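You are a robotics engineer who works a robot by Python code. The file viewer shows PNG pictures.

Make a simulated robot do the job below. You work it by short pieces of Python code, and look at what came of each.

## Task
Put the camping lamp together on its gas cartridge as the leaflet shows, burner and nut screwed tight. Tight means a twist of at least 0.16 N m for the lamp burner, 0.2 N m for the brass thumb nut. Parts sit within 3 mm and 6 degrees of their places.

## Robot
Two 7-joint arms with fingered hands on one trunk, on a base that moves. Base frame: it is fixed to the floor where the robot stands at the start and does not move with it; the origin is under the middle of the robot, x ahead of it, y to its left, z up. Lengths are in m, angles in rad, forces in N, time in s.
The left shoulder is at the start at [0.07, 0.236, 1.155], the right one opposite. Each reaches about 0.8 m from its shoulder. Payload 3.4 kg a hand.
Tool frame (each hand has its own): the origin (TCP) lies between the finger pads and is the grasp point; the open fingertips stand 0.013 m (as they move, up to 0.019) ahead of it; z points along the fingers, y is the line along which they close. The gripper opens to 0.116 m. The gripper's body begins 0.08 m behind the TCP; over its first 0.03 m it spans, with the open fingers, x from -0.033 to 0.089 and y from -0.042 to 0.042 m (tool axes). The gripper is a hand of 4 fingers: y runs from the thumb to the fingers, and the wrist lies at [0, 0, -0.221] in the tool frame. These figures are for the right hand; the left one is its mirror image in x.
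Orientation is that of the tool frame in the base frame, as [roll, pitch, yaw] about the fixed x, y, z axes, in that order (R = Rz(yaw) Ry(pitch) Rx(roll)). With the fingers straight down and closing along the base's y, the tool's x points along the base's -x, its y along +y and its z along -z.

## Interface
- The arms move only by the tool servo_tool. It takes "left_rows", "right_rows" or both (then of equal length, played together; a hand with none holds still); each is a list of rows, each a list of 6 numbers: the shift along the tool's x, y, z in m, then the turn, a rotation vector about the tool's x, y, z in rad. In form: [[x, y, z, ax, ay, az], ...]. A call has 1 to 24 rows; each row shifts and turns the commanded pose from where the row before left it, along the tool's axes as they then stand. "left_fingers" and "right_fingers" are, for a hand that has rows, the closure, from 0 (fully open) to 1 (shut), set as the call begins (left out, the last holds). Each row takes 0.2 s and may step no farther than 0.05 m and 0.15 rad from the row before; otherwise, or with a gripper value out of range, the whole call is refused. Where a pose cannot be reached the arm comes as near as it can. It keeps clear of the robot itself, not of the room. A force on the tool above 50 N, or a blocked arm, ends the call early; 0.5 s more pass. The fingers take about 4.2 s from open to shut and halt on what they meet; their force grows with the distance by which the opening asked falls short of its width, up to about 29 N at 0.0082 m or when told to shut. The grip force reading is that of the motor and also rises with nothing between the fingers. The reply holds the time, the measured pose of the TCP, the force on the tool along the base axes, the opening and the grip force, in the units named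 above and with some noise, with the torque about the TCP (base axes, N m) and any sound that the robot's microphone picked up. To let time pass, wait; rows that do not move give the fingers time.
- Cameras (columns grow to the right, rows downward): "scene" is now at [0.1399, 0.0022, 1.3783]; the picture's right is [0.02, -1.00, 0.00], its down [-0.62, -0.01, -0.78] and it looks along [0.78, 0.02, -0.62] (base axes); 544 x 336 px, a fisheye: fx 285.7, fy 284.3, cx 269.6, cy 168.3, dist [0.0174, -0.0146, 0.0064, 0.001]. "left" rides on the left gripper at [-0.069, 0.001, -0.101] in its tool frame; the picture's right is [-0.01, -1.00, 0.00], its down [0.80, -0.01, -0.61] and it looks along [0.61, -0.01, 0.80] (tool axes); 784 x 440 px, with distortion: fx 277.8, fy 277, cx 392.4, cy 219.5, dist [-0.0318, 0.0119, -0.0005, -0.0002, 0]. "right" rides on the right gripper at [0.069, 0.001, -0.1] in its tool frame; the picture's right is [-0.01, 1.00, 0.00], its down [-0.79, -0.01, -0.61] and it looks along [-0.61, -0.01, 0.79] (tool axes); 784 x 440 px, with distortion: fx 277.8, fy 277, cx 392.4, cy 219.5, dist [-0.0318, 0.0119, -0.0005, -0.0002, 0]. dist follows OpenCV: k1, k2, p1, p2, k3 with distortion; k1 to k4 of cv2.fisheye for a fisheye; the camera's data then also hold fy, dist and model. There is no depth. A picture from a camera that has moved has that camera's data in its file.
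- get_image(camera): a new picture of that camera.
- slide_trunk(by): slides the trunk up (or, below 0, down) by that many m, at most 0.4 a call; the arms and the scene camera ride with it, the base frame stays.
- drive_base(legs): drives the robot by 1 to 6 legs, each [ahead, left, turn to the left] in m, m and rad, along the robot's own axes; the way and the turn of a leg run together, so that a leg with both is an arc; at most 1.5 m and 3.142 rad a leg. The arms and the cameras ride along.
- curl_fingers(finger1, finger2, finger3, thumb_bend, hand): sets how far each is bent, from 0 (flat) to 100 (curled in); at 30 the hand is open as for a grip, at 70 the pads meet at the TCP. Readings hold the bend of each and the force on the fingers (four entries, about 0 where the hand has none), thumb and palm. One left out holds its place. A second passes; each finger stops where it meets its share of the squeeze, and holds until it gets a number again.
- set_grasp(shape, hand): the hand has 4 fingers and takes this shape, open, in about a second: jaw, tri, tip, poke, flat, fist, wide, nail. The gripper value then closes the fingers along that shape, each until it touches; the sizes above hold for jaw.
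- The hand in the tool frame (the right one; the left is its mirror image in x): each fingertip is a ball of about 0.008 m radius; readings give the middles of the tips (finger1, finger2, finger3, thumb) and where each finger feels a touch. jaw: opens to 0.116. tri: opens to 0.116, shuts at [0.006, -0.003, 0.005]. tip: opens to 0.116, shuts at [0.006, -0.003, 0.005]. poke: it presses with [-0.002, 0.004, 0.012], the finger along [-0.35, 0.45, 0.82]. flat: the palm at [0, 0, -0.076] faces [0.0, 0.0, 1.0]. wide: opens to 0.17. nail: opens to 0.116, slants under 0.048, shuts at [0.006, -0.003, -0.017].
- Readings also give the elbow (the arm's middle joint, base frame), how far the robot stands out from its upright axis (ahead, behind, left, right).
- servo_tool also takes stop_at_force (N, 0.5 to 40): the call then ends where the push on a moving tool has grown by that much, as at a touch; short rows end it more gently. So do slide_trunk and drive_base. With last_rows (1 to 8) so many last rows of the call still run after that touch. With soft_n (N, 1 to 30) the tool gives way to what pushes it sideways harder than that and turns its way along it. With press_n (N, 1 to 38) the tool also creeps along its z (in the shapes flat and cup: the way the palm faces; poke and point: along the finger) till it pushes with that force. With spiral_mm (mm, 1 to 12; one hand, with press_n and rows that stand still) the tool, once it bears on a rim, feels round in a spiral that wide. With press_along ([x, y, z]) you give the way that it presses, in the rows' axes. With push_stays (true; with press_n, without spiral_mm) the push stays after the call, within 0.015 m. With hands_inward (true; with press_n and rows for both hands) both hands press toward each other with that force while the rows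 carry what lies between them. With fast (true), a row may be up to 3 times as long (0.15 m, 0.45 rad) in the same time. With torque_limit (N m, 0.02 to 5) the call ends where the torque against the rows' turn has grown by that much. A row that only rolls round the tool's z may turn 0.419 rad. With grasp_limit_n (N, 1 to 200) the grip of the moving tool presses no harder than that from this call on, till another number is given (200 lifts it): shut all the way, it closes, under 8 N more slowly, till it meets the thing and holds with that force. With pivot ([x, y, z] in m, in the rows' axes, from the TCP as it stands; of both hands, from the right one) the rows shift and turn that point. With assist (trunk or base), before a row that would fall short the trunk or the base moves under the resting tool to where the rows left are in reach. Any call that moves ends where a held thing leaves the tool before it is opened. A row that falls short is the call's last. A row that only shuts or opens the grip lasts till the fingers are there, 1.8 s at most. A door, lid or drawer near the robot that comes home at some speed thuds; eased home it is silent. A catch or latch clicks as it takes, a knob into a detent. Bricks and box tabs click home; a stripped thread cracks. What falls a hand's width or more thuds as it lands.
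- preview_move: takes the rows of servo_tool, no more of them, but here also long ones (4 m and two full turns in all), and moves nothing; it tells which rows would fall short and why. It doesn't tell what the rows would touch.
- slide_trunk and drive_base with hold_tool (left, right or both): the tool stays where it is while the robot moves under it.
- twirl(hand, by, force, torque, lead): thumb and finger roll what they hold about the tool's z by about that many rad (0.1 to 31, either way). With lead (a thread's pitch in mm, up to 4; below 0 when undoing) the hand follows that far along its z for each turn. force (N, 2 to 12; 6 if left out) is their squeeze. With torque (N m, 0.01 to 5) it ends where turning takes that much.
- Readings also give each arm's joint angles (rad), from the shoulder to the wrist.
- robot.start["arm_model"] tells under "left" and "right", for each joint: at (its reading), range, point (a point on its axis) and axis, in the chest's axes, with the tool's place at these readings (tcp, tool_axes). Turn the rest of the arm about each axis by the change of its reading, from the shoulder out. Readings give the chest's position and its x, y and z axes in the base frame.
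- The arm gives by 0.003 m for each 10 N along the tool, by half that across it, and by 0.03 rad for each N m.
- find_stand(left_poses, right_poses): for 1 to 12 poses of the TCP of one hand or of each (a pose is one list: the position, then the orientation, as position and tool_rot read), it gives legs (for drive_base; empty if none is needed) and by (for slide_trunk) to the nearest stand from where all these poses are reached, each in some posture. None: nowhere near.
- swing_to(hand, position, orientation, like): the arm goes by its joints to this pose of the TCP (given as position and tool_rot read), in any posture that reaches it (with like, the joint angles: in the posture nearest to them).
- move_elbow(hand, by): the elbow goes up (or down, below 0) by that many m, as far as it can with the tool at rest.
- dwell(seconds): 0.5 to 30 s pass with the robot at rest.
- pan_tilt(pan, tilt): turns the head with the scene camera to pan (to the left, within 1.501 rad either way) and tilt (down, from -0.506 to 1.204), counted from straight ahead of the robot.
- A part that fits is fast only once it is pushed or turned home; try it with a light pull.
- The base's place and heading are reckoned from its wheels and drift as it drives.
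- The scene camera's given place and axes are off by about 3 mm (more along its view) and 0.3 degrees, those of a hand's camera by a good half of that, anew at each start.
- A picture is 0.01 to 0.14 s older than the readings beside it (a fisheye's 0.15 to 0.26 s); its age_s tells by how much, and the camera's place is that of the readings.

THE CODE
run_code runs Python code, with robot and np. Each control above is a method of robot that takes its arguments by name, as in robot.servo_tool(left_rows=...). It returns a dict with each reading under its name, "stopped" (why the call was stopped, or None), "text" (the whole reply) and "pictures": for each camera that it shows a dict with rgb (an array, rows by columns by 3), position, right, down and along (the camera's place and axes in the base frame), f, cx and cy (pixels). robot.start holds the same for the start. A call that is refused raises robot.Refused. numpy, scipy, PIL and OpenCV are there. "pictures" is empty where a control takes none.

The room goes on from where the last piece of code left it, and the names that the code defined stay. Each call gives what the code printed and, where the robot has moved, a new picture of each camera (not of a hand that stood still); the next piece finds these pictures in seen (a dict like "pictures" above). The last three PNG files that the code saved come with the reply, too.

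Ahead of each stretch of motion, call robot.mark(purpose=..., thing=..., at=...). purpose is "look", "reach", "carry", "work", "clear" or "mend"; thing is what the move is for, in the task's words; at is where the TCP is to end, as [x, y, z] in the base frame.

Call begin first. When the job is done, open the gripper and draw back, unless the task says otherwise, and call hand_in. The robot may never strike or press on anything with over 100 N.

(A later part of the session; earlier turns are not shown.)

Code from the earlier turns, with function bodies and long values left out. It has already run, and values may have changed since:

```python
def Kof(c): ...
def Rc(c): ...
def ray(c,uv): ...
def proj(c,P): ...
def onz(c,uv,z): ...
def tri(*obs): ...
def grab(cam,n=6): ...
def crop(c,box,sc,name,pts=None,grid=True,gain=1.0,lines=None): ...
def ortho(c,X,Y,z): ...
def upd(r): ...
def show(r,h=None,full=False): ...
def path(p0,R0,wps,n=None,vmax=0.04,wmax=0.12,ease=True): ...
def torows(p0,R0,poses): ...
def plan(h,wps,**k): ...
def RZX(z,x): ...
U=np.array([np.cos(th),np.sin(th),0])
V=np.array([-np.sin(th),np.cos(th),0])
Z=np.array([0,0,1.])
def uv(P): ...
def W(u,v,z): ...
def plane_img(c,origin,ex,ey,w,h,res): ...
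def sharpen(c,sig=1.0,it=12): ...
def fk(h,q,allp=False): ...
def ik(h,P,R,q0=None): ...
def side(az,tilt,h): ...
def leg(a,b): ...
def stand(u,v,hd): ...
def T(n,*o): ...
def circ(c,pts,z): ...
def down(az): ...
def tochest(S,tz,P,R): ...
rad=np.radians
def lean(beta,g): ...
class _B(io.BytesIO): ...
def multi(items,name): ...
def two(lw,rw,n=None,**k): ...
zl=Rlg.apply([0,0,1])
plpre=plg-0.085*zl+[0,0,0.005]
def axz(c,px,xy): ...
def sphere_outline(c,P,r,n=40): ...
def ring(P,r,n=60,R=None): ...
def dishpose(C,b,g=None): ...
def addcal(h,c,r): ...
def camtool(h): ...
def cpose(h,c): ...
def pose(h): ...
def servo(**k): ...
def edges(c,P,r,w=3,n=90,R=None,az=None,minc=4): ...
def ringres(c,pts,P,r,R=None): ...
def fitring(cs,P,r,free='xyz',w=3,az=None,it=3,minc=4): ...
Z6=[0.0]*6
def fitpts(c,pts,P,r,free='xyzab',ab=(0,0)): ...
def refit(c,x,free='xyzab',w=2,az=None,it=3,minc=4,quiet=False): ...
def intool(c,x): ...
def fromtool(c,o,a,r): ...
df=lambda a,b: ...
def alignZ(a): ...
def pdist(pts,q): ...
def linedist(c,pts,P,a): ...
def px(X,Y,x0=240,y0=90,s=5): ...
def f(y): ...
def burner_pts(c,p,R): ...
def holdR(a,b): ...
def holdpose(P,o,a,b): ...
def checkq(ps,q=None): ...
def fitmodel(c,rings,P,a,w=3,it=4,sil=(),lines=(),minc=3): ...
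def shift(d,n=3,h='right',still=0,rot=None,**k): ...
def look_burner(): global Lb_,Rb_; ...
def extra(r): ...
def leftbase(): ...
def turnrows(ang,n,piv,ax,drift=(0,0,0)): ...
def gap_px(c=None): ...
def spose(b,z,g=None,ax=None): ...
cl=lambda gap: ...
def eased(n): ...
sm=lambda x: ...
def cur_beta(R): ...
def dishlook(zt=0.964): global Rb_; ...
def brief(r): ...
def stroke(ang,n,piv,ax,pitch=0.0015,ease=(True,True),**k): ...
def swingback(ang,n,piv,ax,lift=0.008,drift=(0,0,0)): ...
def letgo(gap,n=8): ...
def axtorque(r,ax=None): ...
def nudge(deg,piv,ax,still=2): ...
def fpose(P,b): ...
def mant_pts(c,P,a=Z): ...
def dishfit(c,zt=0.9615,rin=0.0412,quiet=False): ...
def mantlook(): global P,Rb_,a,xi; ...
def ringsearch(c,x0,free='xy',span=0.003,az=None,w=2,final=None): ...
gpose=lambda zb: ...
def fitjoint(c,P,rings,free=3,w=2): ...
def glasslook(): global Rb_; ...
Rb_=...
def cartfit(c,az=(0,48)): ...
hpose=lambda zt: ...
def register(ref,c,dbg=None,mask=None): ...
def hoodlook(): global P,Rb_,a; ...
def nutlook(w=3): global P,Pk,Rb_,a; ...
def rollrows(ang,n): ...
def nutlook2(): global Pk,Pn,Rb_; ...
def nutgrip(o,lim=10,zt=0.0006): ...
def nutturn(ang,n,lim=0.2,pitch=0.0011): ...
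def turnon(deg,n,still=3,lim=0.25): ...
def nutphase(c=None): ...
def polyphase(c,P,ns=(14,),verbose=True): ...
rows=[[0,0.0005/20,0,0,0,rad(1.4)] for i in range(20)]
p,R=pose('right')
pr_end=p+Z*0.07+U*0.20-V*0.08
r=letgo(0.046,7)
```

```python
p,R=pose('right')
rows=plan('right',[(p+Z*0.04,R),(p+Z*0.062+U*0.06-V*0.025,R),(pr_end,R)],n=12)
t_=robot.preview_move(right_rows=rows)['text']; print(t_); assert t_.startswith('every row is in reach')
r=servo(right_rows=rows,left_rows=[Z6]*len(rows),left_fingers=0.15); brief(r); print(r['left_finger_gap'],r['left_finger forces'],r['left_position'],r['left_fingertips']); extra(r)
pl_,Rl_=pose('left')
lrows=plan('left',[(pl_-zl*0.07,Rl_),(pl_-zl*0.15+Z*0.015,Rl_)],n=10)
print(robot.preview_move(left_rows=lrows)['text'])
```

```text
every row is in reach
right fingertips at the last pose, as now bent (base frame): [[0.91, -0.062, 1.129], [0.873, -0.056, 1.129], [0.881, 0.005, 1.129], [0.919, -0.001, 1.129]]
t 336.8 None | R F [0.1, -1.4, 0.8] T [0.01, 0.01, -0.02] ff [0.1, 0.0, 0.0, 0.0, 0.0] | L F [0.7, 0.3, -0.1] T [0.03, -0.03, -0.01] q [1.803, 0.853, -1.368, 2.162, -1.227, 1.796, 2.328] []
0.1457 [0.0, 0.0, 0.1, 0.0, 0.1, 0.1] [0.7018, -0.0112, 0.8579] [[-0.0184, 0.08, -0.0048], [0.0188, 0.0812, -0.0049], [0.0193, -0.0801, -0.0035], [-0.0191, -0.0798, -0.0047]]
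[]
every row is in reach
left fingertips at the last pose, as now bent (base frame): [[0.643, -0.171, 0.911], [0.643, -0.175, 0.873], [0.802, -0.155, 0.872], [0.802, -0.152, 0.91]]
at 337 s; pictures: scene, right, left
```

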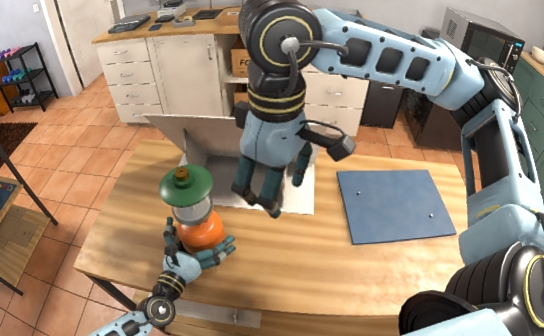

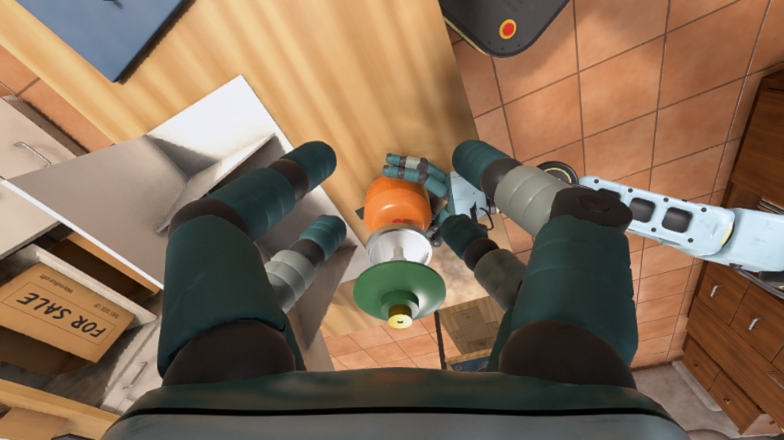

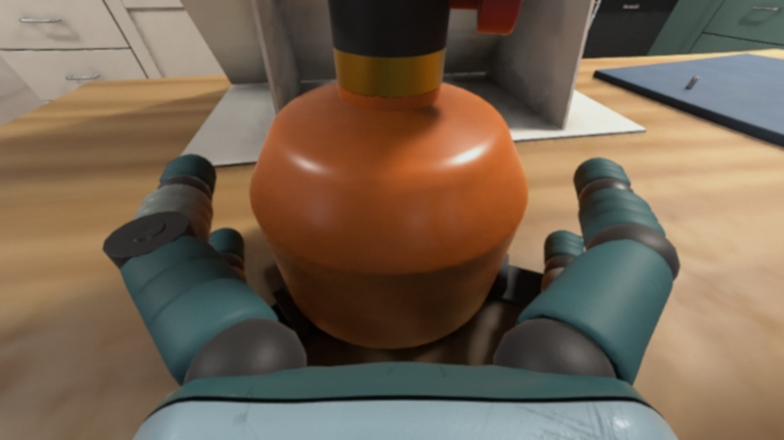

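```python
robot.mark(purpose="clear",thing="gas cartridge",at=[float(v) for v in pl_-zl*0.15+Z*0.015])
r=servo(left_rows=lrows); brief(r); extra(r); print(r['left_finger forces'])
S_=grab('scene',3); crop(S_,(140,150,250,270),8,'a.png')
Rf_=grab('right',3); crop(Rf_,(330,165,470,340),6,'b.png')
Lf_=grab('left',3); crop(Lf_,(290,0,500,200),5,'c.png')
```

```text
t 339.3 None | R F [-0.3, 0.5, -0.9] T [0.0, -0.01, -0.03] ff [0.0, 0.1, 0.0, 0.0, 0.0] | L F [0.4, 0.2, 0.7] T [0.04, 0.0, -0.01] q [1.801, 0.853, -1.37, 2.159, -1.227, 1.796, 2.327] []
[]
[0.0, 0.0, 0.1, 0.1, 0.0, 0.0]
at 339 s; pictures: scene, left, a.png, b.png, c.png
```

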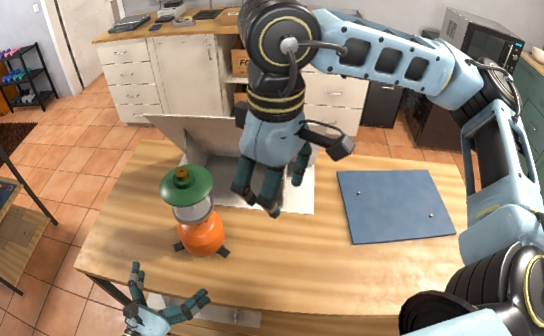

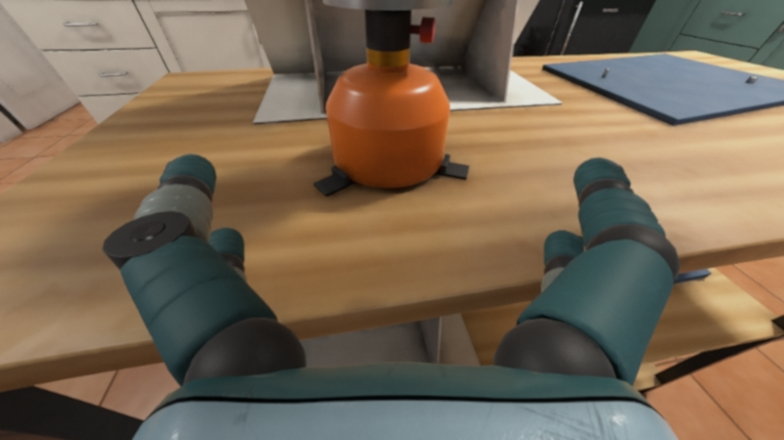

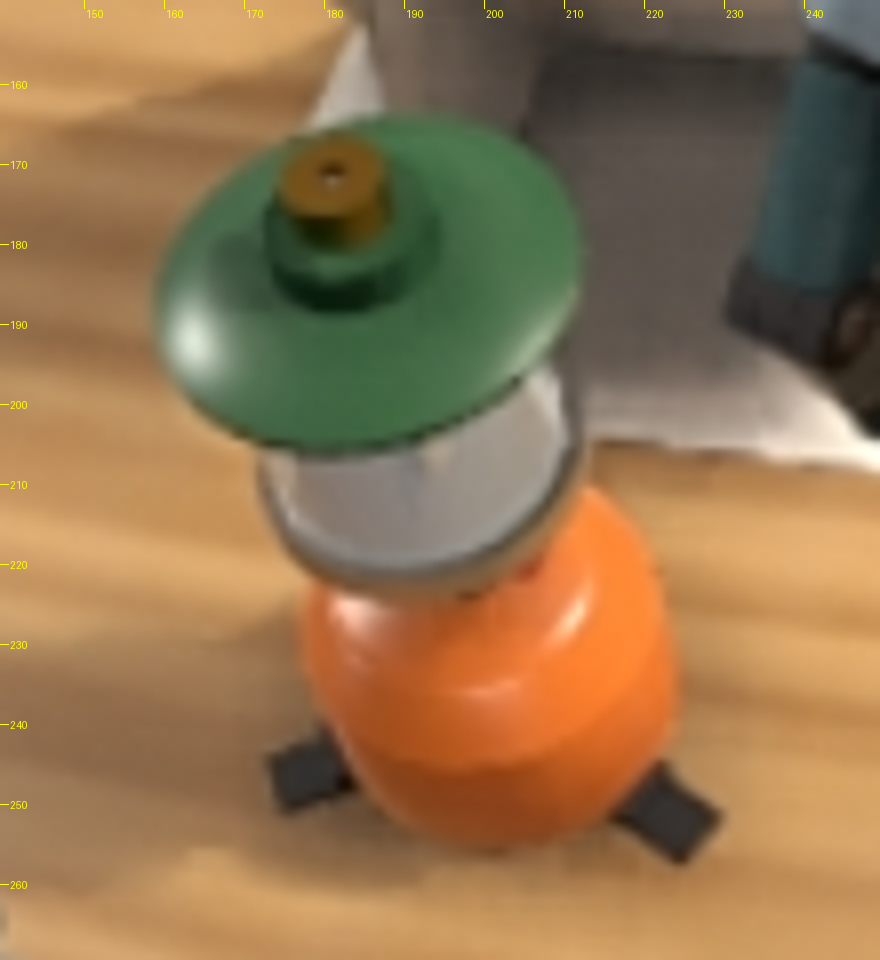

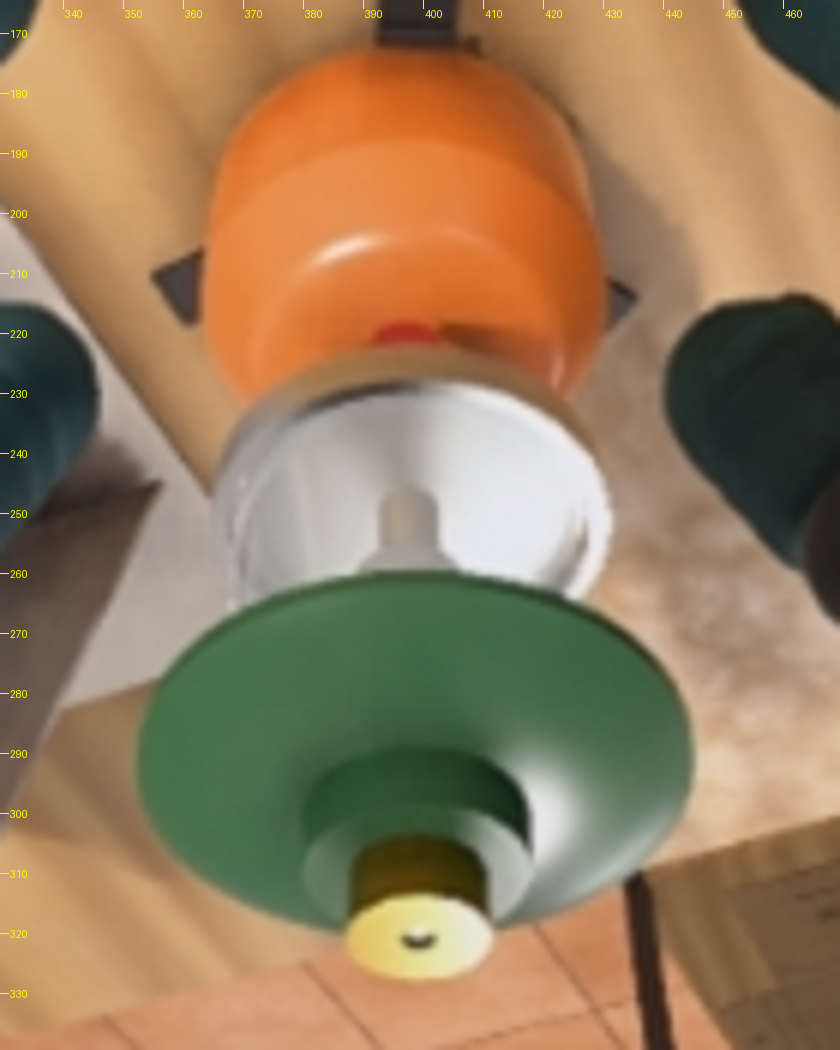

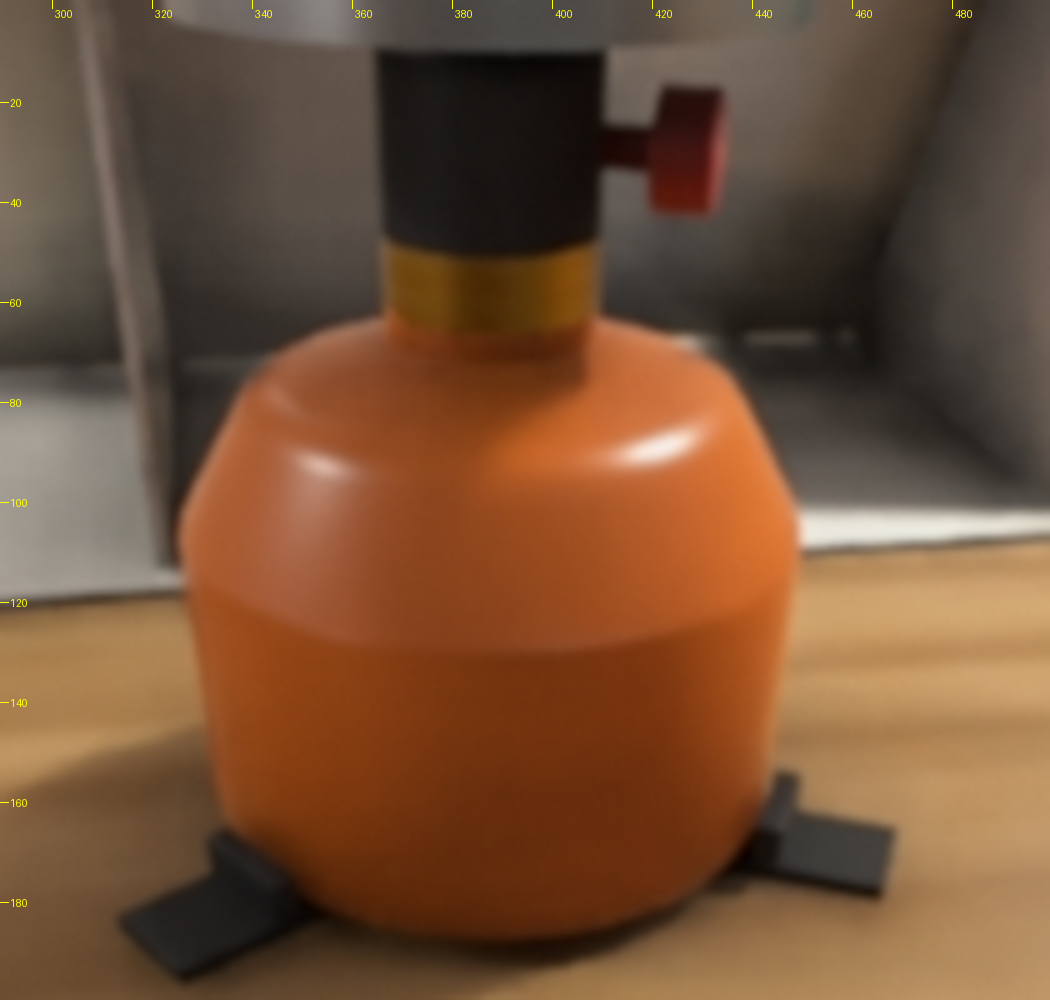

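Request:
hand_in()

```text
Handed in.
```

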